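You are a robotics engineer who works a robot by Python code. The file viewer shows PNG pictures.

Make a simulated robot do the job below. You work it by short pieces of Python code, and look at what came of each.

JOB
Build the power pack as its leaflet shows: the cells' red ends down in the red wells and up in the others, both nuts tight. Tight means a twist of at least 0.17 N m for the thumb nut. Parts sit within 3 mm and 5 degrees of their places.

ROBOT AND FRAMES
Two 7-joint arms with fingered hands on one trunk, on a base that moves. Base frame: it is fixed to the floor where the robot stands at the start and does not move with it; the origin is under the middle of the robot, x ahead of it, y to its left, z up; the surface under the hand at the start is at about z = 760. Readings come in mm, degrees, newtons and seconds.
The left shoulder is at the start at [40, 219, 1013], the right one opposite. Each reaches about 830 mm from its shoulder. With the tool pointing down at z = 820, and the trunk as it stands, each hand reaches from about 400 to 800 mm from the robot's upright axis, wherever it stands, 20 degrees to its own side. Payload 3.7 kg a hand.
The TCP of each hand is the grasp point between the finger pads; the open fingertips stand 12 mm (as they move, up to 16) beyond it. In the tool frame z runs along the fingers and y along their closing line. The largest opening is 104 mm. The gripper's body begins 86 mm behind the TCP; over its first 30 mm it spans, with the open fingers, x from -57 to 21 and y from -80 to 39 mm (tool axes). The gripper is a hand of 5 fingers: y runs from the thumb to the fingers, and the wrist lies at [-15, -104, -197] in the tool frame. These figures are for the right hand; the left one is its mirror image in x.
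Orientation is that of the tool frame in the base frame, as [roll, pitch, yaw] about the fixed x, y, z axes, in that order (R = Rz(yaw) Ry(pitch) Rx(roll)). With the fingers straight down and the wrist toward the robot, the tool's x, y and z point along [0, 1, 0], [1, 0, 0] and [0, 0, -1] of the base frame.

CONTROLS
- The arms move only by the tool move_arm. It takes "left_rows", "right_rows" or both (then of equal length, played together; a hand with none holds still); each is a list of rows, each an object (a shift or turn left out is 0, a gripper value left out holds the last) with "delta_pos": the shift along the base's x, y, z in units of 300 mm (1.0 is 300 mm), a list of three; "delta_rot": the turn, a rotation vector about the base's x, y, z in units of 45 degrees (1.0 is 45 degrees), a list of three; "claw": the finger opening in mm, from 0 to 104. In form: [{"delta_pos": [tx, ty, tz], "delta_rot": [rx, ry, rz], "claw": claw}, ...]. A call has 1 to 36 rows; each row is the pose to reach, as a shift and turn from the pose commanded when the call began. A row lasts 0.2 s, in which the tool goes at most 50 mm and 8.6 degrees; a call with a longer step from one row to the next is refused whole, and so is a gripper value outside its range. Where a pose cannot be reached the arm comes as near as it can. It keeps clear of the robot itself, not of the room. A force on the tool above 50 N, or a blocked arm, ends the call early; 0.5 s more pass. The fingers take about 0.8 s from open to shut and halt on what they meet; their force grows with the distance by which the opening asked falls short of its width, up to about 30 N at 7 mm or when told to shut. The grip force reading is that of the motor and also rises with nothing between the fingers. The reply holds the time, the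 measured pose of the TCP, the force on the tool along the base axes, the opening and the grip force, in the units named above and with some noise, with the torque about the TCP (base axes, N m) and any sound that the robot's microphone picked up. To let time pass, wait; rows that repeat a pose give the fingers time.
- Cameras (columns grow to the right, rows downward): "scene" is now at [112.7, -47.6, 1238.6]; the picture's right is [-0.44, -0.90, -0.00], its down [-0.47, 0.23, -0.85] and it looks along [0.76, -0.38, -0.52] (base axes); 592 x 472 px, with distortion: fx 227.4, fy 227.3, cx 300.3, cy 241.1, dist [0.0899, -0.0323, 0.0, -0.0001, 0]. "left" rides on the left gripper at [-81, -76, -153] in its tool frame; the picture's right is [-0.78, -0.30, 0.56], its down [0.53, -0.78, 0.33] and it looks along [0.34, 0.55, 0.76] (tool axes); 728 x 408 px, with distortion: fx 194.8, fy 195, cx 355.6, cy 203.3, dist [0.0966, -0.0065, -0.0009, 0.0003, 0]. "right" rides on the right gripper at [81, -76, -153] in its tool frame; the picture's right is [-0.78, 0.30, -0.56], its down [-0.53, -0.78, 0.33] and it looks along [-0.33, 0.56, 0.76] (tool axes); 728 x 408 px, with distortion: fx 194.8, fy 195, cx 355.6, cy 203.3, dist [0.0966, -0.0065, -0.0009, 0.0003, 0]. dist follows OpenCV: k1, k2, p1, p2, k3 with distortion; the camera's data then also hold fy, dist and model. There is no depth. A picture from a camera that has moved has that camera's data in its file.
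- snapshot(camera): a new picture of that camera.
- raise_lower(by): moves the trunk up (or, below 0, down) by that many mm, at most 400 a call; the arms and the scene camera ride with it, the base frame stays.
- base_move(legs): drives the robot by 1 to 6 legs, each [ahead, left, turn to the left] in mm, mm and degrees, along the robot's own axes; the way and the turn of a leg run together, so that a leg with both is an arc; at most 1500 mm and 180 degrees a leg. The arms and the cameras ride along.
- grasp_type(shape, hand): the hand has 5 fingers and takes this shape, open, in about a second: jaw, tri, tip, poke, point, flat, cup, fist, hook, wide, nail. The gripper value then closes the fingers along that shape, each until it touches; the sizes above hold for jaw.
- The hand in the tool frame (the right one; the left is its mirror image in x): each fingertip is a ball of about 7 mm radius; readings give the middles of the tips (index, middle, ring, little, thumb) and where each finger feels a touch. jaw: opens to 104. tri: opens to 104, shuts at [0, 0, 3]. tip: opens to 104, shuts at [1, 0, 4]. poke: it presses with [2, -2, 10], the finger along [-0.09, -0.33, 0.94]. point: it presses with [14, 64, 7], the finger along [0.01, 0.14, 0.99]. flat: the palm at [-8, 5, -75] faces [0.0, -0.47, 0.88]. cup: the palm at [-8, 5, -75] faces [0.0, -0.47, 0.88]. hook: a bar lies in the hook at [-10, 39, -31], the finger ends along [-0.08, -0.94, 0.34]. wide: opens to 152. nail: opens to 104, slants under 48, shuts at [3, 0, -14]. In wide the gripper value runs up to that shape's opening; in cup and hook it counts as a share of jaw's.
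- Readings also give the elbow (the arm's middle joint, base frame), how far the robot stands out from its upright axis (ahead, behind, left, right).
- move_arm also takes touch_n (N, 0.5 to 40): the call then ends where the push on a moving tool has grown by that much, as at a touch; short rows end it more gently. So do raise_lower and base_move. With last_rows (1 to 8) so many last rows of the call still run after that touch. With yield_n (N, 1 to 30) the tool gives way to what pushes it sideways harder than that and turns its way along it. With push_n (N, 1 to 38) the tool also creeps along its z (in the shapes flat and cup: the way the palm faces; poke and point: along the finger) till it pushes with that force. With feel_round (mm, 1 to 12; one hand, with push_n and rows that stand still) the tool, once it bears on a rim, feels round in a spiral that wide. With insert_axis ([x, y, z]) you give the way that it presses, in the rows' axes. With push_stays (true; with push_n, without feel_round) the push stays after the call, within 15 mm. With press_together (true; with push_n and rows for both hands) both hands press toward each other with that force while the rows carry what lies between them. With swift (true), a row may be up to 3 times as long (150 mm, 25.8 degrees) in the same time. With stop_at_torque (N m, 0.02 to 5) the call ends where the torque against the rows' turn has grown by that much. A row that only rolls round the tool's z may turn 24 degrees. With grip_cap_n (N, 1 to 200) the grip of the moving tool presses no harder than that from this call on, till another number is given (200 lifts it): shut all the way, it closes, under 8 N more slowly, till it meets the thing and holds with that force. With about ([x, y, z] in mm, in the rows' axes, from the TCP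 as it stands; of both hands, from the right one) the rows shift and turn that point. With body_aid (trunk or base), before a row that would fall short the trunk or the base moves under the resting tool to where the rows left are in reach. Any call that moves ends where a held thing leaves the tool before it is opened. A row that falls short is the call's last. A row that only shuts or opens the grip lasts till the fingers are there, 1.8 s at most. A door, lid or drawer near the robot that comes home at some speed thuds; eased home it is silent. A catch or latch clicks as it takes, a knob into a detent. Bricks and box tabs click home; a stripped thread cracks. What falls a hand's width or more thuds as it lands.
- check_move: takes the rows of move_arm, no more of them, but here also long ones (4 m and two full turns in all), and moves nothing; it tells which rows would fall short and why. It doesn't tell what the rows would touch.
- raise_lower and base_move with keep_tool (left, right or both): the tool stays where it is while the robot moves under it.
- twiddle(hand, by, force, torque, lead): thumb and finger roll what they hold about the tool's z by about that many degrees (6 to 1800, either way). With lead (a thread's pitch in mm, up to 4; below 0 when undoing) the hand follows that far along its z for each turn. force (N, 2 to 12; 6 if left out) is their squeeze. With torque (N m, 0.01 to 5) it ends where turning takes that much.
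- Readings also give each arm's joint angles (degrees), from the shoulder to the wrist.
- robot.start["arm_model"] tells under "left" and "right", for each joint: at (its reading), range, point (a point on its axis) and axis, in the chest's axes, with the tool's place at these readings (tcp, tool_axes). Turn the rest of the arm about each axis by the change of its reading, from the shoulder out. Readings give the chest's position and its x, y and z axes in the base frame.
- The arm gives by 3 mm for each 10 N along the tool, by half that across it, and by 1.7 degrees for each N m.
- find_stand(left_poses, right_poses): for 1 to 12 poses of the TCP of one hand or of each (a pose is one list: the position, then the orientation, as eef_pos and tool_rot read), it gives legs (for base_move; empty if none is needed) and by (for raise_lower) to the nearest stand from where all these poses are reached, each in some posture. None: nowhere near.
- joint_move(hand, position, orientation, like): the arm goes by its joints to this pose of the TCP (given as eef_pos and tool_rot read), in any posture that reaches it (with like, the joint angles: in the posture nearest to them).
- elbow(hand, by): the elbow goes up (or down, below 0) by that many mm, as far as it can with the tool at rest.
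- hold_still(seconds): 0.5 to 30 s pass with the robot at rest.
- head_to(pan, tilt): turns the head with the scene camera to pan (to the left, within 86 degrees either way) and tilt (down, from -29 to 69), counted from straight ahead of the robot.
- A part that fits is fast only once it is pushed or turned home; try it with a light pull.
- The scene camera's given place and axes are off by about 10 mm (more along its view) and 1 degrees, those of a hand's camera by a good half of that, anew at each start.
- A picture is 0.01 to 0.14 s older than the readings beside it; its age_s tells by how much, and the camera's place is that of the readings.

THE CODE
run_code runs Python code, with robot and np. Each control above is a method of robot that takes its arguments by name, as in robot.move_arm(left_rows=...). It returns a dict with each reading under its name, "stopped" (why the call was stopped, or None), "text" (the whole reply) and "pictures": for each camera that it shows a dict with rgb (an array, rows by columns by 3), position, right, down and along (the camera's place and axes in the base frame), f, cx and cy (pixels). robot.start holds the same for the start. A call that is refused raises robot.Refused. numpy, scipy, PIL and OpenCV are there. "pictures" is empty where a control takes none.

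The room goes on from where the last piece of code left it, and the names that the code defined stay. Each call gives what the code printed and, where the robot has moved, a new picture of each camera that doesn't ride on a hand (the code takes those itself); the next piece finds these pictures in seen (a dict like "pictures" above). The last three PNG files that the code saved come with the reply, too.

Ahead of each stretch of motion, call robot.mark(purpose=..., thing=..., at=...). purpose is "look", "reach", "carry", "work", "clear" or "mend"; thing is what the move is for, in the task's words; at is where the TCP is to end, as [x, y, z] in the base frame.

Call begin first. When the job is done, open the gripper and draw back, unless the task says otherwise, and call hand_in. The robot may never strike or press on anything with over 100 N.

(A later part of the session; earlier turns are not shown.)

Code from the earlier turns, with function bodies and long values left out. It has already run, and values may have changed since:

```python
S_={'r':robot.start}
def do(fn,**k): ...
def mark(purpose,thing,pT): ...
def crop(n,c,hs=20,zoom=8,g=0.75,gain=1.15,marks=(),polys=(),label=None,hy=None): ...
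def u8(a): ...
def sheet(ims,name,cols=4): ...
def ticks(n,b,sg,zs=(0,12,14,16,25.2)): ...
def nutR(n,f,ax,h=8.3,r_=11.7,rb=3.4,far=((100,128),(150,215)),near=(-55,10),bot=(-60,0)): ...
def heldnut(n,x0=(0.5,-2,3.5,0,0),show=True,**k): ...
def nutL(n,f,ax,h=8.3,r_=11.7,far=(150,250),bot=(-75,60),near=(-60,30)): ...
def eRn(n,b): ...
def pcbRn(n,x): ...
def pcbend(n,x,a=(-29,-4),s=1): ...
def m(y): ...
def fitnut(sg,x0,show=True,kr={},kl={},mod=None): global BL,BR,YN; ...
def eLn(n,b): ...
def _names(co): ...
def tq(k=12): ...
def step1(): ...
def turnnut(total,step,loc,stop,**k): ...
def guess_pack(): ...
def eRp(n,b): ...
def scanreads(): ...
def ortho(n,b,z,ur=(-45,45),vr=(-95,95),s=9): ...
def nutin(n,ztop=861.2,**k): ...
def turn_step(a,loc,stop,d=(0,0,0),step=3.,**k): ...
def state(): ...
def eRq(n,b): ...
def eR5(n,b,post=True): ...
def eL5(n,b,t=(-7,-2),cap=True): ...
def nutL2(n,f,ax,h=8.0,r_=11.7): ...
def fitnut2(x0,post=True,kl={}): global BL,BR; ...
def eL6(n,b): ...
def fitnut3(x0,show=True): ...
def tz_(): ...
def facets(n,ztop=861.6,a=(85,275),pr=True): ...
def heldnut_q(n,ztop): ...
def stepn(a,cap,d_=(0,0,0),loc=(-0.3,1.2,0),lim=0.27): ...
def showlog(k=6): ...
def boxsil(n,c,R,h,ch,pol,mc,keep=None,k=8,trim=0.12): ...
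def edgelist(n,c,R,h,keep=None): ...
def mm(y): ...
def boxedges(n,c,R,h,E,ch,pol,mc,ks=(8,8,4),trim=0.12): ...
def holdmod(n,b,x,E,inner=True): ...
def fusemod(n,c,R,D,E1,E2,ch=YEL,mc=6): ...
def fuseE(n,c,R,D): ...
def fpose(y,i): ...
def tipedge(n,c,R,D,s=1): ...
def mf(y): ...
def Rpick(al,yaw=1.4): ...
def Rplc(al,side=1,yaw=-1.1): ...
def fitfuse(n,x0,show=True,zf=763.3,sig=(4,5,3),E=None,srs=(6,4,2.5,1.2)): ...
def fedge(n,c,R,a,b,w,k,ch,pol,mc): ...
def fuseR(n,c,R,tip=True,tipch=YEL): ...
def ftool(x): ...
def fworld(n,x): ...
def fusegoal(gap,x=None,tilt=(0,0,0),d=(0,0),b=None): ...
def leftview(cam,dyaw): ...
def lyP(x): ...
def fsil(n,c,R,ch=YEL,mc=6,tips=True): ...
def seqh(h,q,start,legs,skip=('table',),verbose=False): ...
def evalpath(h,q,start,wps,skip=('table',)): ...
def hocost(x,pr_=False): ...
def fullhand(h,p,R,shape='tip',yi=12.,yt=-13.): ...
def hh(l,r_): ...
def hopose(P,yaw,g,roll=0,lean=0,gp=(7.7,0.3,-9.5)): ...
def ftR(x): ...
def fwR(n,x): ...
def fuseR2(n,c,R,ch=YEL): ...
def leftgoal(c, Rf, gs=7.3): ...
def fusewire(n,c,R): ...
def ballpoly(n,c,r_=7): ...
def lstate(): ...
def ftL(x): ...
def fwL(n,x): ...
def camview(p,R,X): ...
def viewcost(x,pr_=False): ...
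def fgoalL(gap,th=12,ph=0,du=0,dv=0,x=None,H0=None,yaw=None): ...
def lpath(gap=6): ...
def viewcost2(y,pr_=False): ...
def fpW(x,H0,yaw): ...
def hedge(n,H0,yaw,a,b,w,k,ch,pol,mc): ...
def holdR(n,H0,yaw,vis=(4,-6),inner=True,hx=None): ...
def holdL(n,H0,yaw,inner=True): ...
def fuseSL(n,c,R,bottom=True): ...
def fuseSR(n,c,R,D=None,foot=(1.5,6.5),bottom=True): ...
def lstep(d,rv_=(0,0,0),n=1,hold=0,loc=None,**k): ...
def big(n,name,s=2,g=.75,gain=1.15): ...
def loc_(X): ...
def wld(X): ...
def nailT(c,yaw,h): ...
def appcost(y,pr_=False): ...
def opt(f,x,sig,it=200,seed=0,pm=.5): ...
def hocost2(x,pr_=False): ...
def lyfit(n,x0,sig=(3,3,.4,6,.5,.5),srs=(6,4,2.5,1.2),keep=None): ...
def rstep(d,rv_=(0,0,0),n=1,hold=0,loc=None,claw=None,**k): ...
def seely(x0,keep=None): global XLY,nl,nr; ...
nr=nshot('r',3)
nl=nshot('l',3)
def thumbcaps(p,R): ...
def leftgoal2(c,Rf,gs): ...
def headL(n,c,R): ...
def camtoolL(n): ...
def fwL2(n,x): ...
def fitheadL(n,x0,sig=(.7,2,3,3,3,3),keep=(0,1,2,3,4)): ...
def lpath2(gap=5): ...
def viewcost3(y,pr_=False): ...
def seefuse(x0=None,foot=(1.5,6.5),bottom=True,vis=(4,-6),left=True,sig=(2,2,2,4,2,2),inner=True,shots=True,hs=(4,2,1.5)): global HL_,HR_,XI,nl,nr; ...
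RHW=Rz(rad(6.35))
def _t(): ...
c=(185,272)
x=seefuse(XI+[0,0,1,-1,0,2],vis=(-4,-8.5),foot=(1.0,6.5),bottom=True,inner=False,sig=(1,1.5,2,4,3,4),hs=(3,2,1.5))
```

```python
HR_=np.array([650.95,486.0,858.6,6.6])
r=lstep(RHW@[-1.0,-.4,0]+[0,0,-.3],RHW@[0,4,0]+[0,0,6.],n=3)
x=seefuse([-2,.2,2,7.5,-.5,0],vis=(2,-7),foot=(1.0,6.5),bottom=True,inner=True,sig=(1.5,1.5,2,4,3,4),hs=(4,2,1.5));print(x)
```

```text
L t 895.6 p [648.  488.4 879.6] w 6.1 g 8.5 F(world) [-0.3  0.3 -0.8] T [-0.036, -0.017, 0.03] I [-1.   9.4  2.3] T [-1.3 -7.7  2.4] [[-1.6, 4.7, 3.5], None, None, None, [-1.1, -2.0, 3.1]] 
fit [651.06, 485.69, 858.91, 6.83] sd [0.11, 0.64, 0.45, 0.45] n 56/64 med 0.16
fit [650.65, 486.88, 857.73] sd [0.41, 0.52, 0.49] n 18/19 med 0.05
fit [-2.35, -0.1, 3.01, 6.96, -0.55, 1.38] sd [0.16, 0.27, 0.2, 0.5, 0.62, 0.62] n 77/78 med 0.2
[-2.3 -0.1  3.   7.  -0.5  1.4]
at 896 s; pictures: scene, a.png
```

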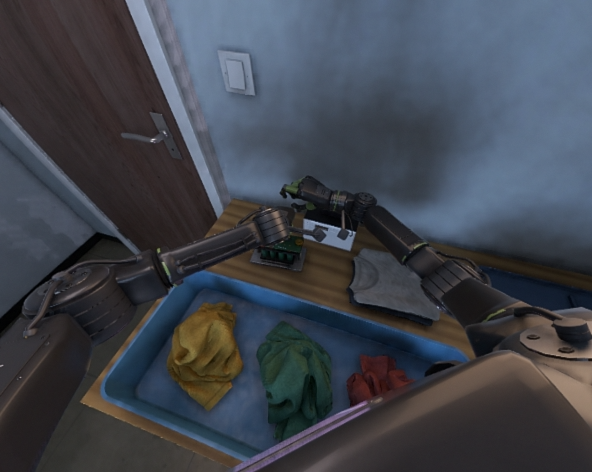

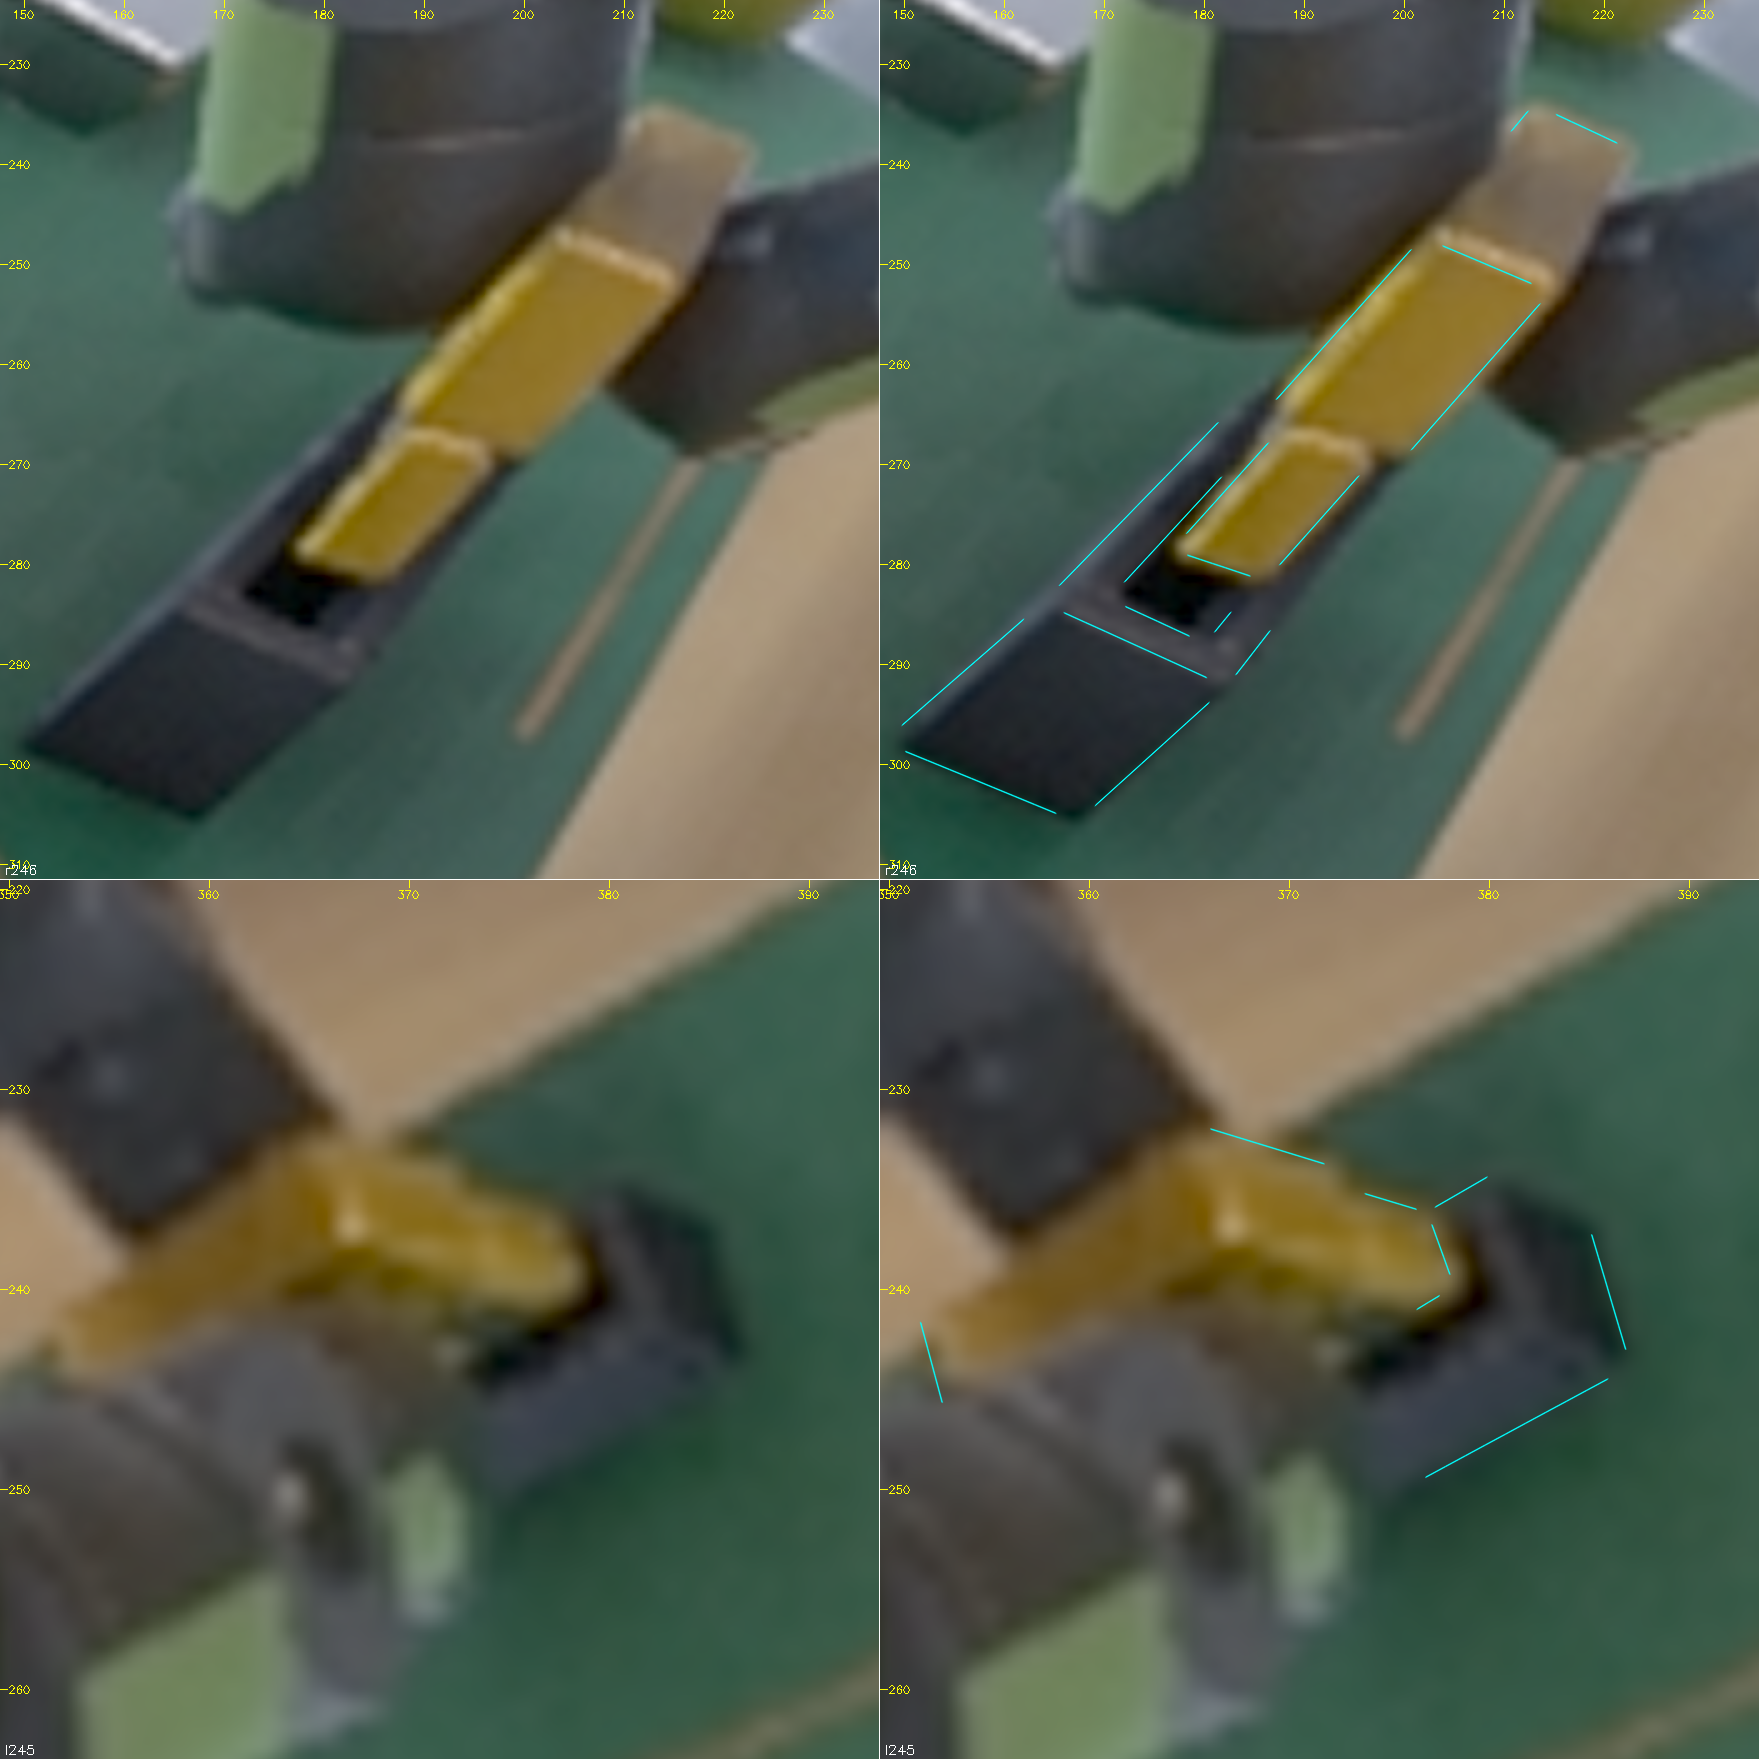

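```python
mark('work','fuse into its holder',(648,488.5,869))
r=lstep(RHW@[.2,.1,0]+[0,0,-2.6],[0,0,-1.],n=3,touch_n=2)
x=seefuse([-2.1,0,1,7,-.5,0.4],vis=(-2,-8),foot=(1.0,6.5),bottom=True,inner=True,sig=(1.5,1.5,2,4,3,4),hs=(4,2,1.5));print(x)
```

```text
L t 896.7 p [648.5 487.5 876.9] w 6.4 g 8.5 F(world) [-0.3  0.9  0.2] T [0.027, -0.01, 0.02] I [-1.1  9.6  3.2] T [-1.3 -7.7  2.4] [[-1.6, 3.7, 3.3], None, None, None, [-0.7, -1.7, 2.6]] 
fit [650.98, 485.49, 858.98, 7.01] sd [0.11, 0.64, 0.45, 0.46] n 59/64 med 0.12
fit [651.58, 486.13, 857.73] sd [0.45, 0.57, 0.49] n 16/19 med 0.06
fit [-1.54, -0.51, 0.36, 8.4, -2.18, 0.04] sd [0.16, 0.25, 0.24, 0.49, 0.81, 0.64] n 73/78 med 0.11
[-1.5 -0.5  0.4  8.4 -2.2  0. ]
at 897 s; pictures: scene, a.png
```

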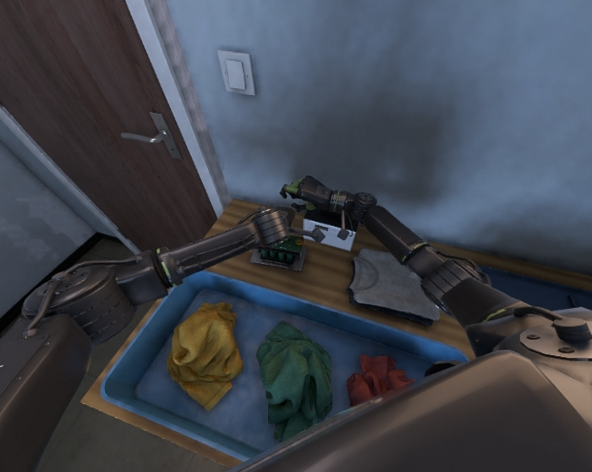

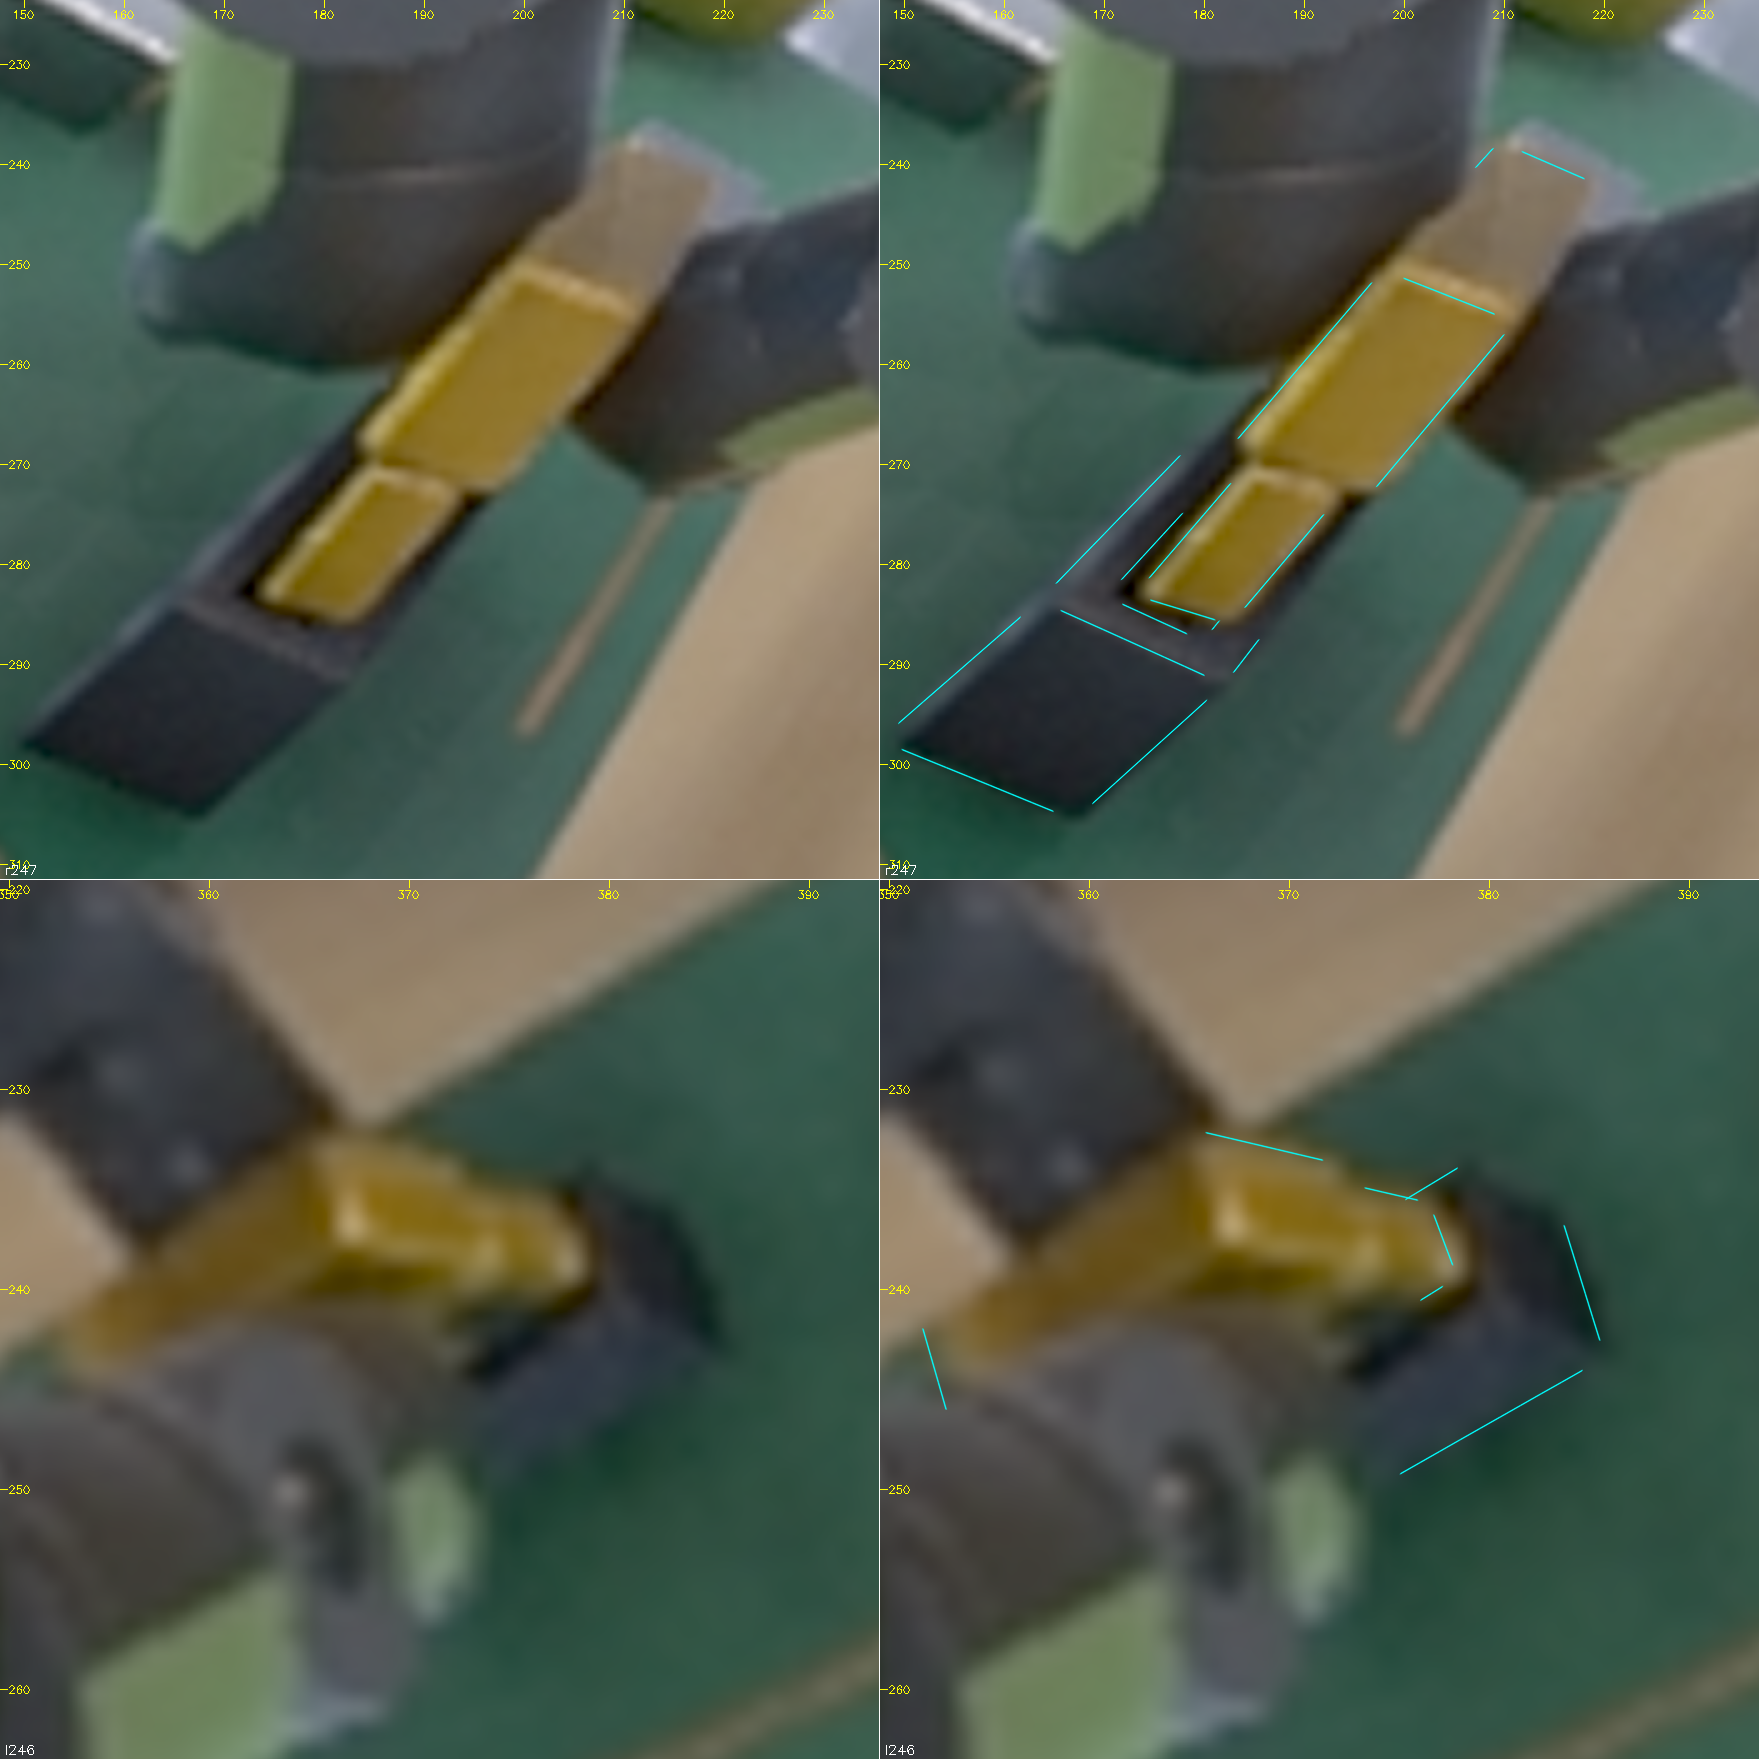

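```python
HR_=np.array([650.95,486.0,858.6,6.6])
r=lstep(RHW@[-.75,.5,0]+[0,0,-.2],n=1)
x=seefuse([-2.1,0,.2,8,-1.5,0.],vis=(-6,-8.5),foot=(1.0,6.5),bottom=True,inner=False,sig=(1.5,1.5,2,4,3,4),hs=(4,2,1.5));print(x)
```

```text
L t 897.2 p [648.1 487.8 876.7] w 6.5 g 8.6 F(world) [1.1 0.8 0. ] T [0.0, 0.0, 0.02] I [-1.1  9.6  3.2] T [-1.3 -7.7  2.4] [[-1.4, 3.9, 2.0], None, None, None, [-1.3, -1.8, 3.2]] 
fit [650.93, 485.86, 858.75, 6.81] sd [0.14, 0.63, 0.45, 0.48] n 44/45 med 0.12
fit [651.59, 485.92, 857.72] sd [0.45, 0.52, 0.49] n 16/19 med 0.03
fit [-1.59, -0.14, -0.08, 10.08, -3.31, 0.23] sd [0.15, 0.24, 0.23, 0.49, 0.83, 0.6] n 73/78 med 0.18
[-1.6 -0.1 -0.1 10.1 -3.3  0.2]
at 897 s; pictures: scene, a.png
```

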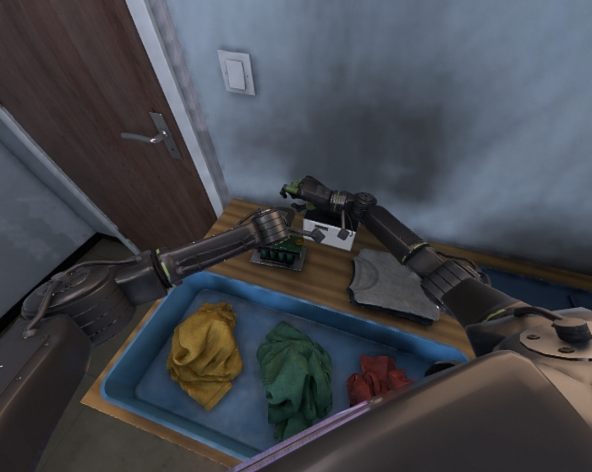

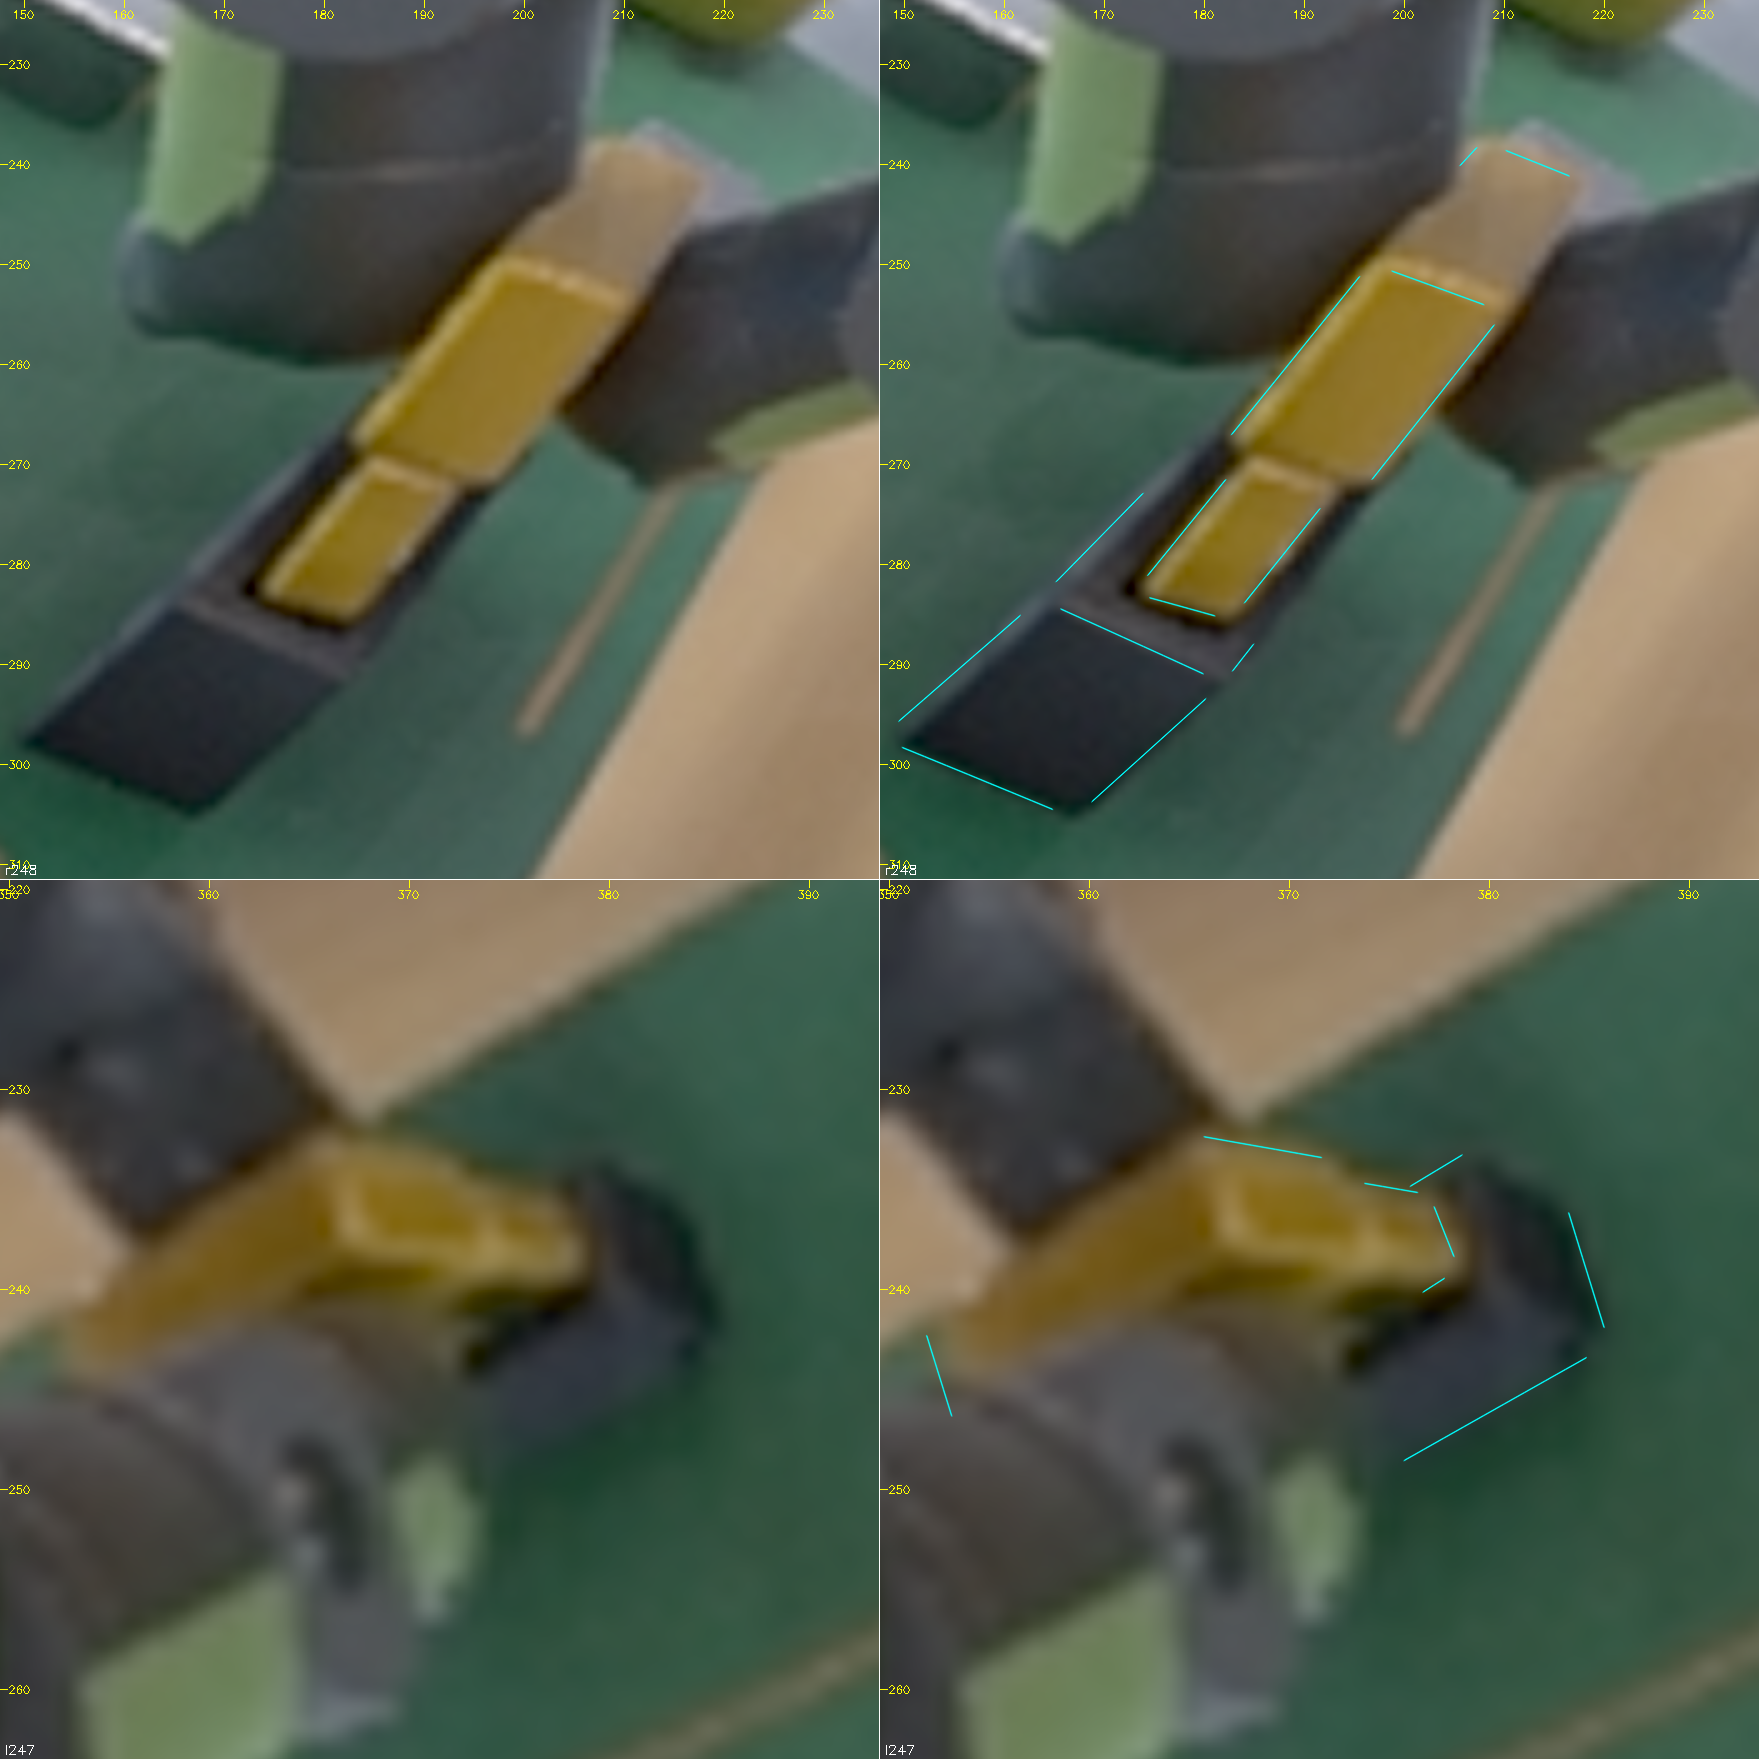

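```python
HR_=np.array([650.95,486.0,858.6,6.6])
r=lstep(RHW@[-1.0,0,0]+[0,0,.15],n=1)
x=seefuse([-2.1,0,0,10,-2.5,0.],vis=(-6,-8.5),foot=(1.0,6.5),bottom=True,inner=False,sig=(1.5,1.5,2,4,3,4),hs=(4,2,1.5));print(x)
```

```text
L t 897.5 p [648.  487.8 876.6] w 6.5 g 9.1 F(world) [ 0.4  1.1 -0.2] T [-0.001, -0.022, 0.0] I [-1.1  9.6  3.2] T [-1.3 -7.7  2.4] [[-1.5, 4.5, 3.4], None, None, None, [-1.0, -2.4, 2.1]] 
fit [650.95, 485.8, 858.78, 6.75] sd [0.16, 0.64, 0.46, 0.48] n 39/45 med 0.17
fit [651.63, 486.0, 857.73] sd [0.44, 0.56, 0.49] n 17/19 med 0.08
fit [-1.54, -0.23, -0.03, 10.44, -2.95, -0.05] sd [0.15, 0.25, 0.23, 0.49, 0.81, 0.62] n 73/78 med 0.15
[-1.5 -0.2 -0.  10.4 -2.9 -0. ]
at 898 s; pictures: scene, a.png
```

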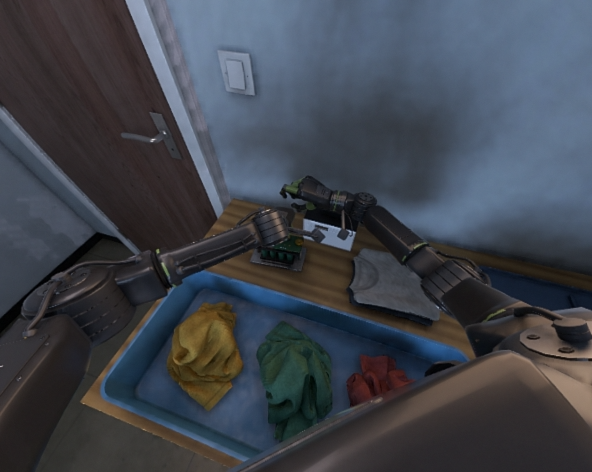

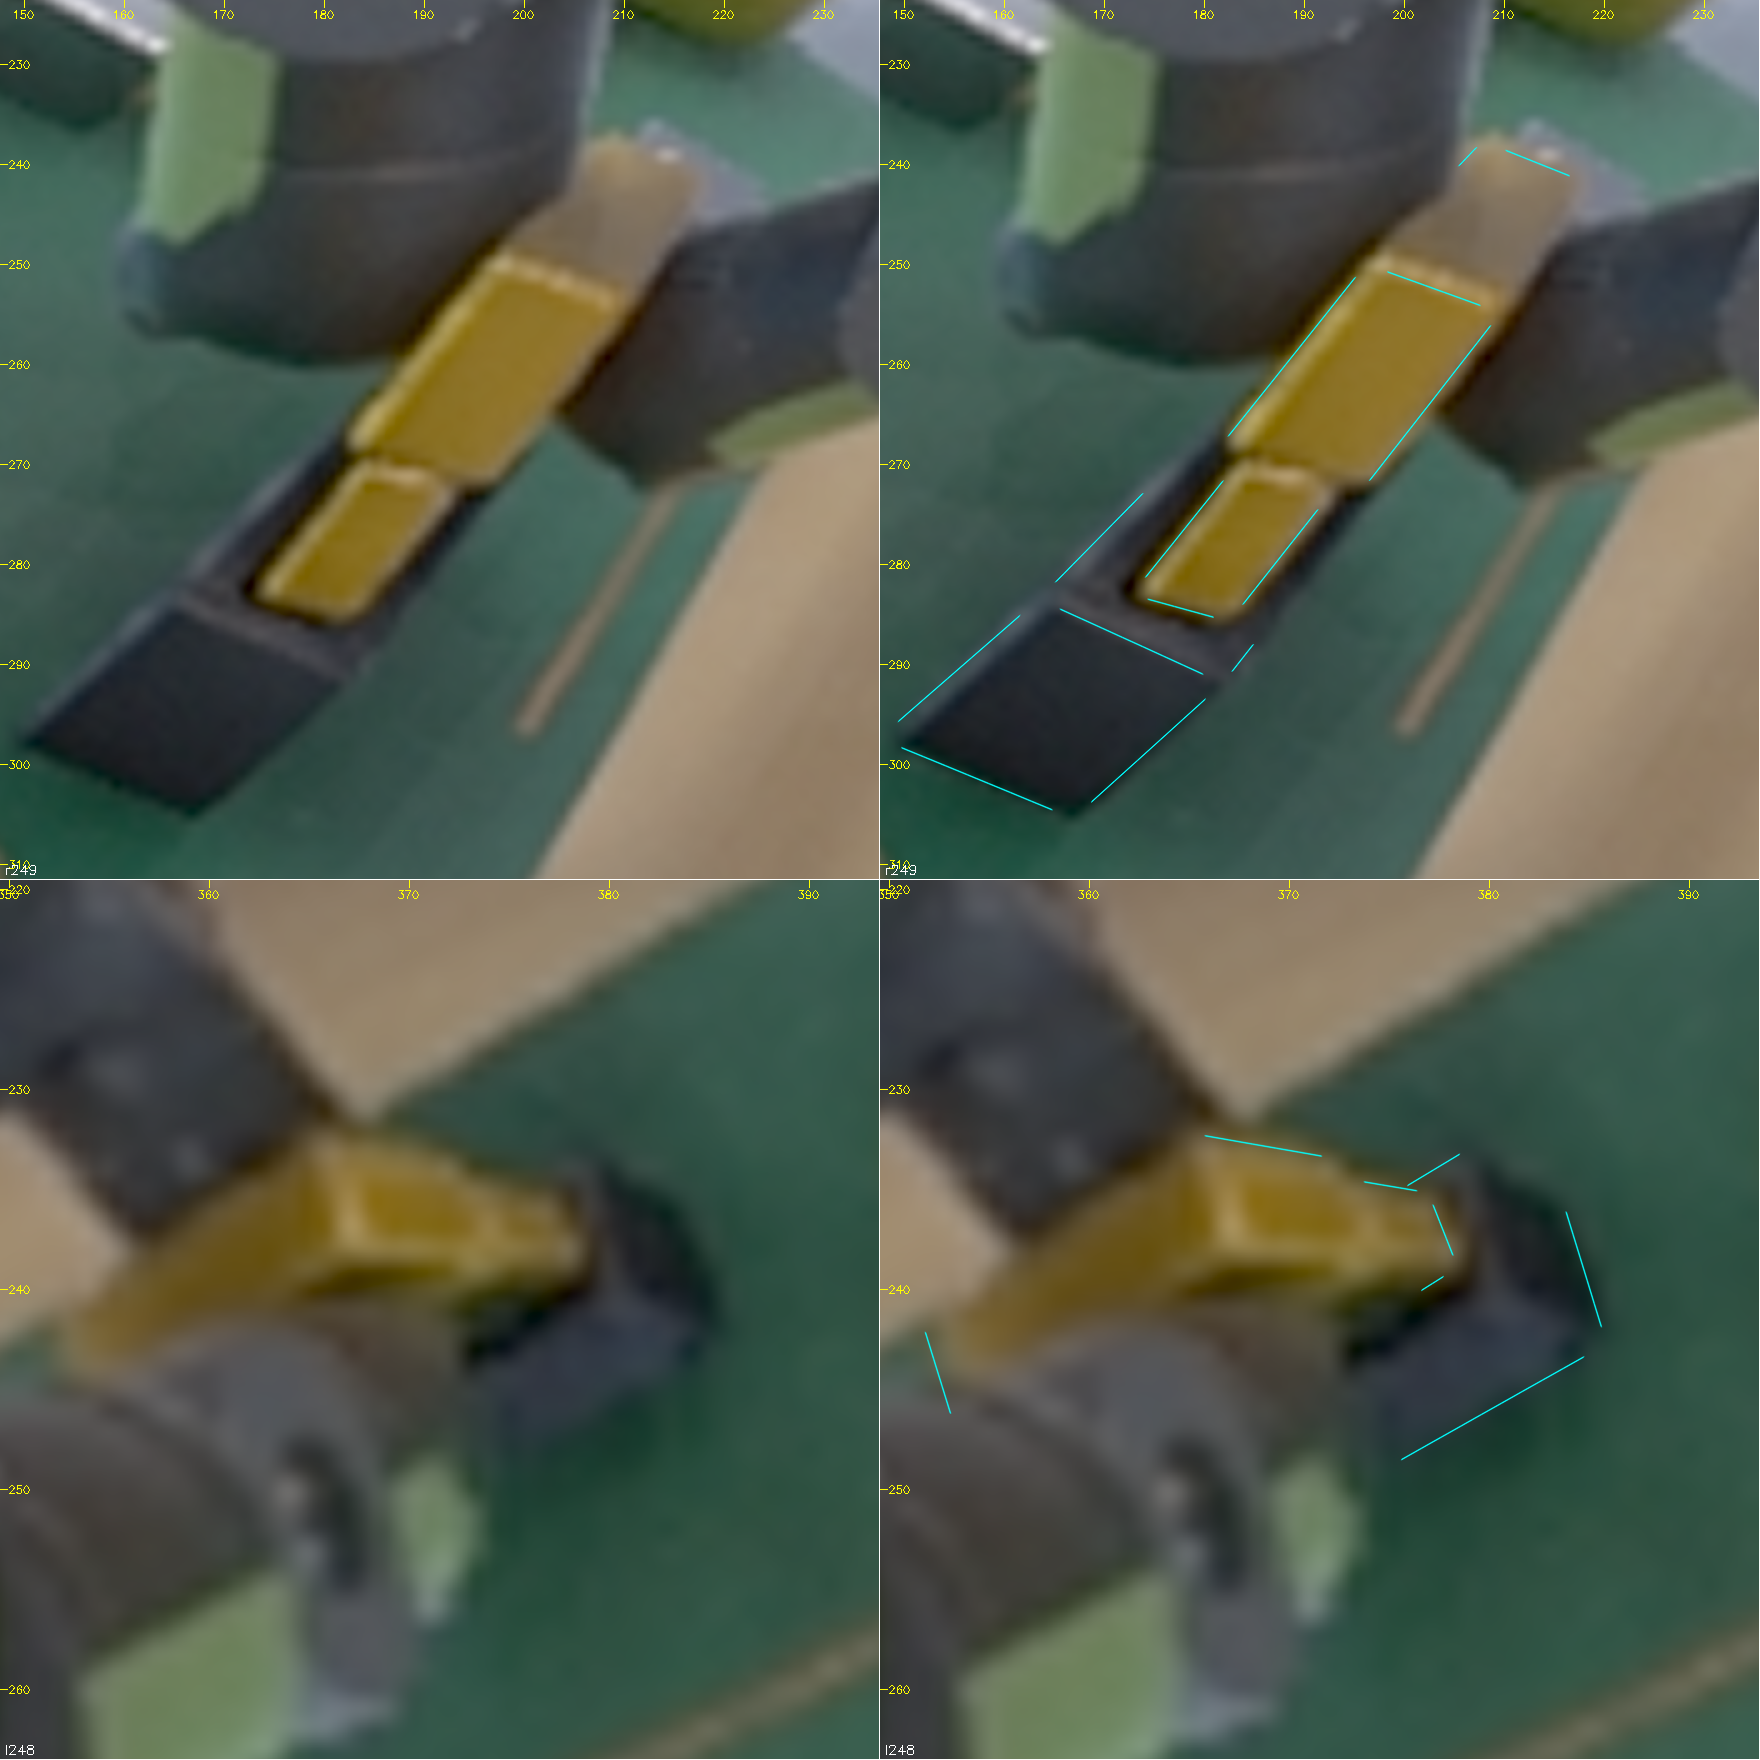

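```python
HR_=np.array([650.95,486.0,858.6,6.6])
r=lstep(RHW@[-1.0,0,0]+[0,0,.4],n=1,hold=1)
x=seefuse([-2.1,0,0,10,-2.5,0.],vis=(-6,-8.5),foot=(1.0,6.5),bottom=True,inner=False,sig=(1.5,1.5,2,4,3,4),hs=(4,2,1.5));print(x)
```

```text
L t 898.1 p [645.6 487.4 878. ] w 6.6 g 9.1 F(world) [-0.5  0.3  0.2] T [-0.036, 0.006, 0.06] I [-1.1  9.6  3.2] T [-1.3 -7.7  2.4] [[-2.3, 3.8, 2.5], None, None, None, [-0.6, -2.0, 3.3]] 
fit [650.95, 485.81, 858.73, 6.68] sd [0.17, 0.64, 0.45, 0.49] n 37/45 med 0.1
fit [650.02, 486.77, 857.68] sd [0.44, 0.53, 0.48] n 19/19 med 0.09
fit [-3.75, 0.07, 0.75, 10.88, -1.65, 0.54] sd [0.14, 0.25, 0.23, 0.47, 0.78, 0.57] n 77/78 med 0.2
[-3.8  0.1  0.7 10.9 -1.7  0.5]
at 898 s; pictures: scene, a.png
```

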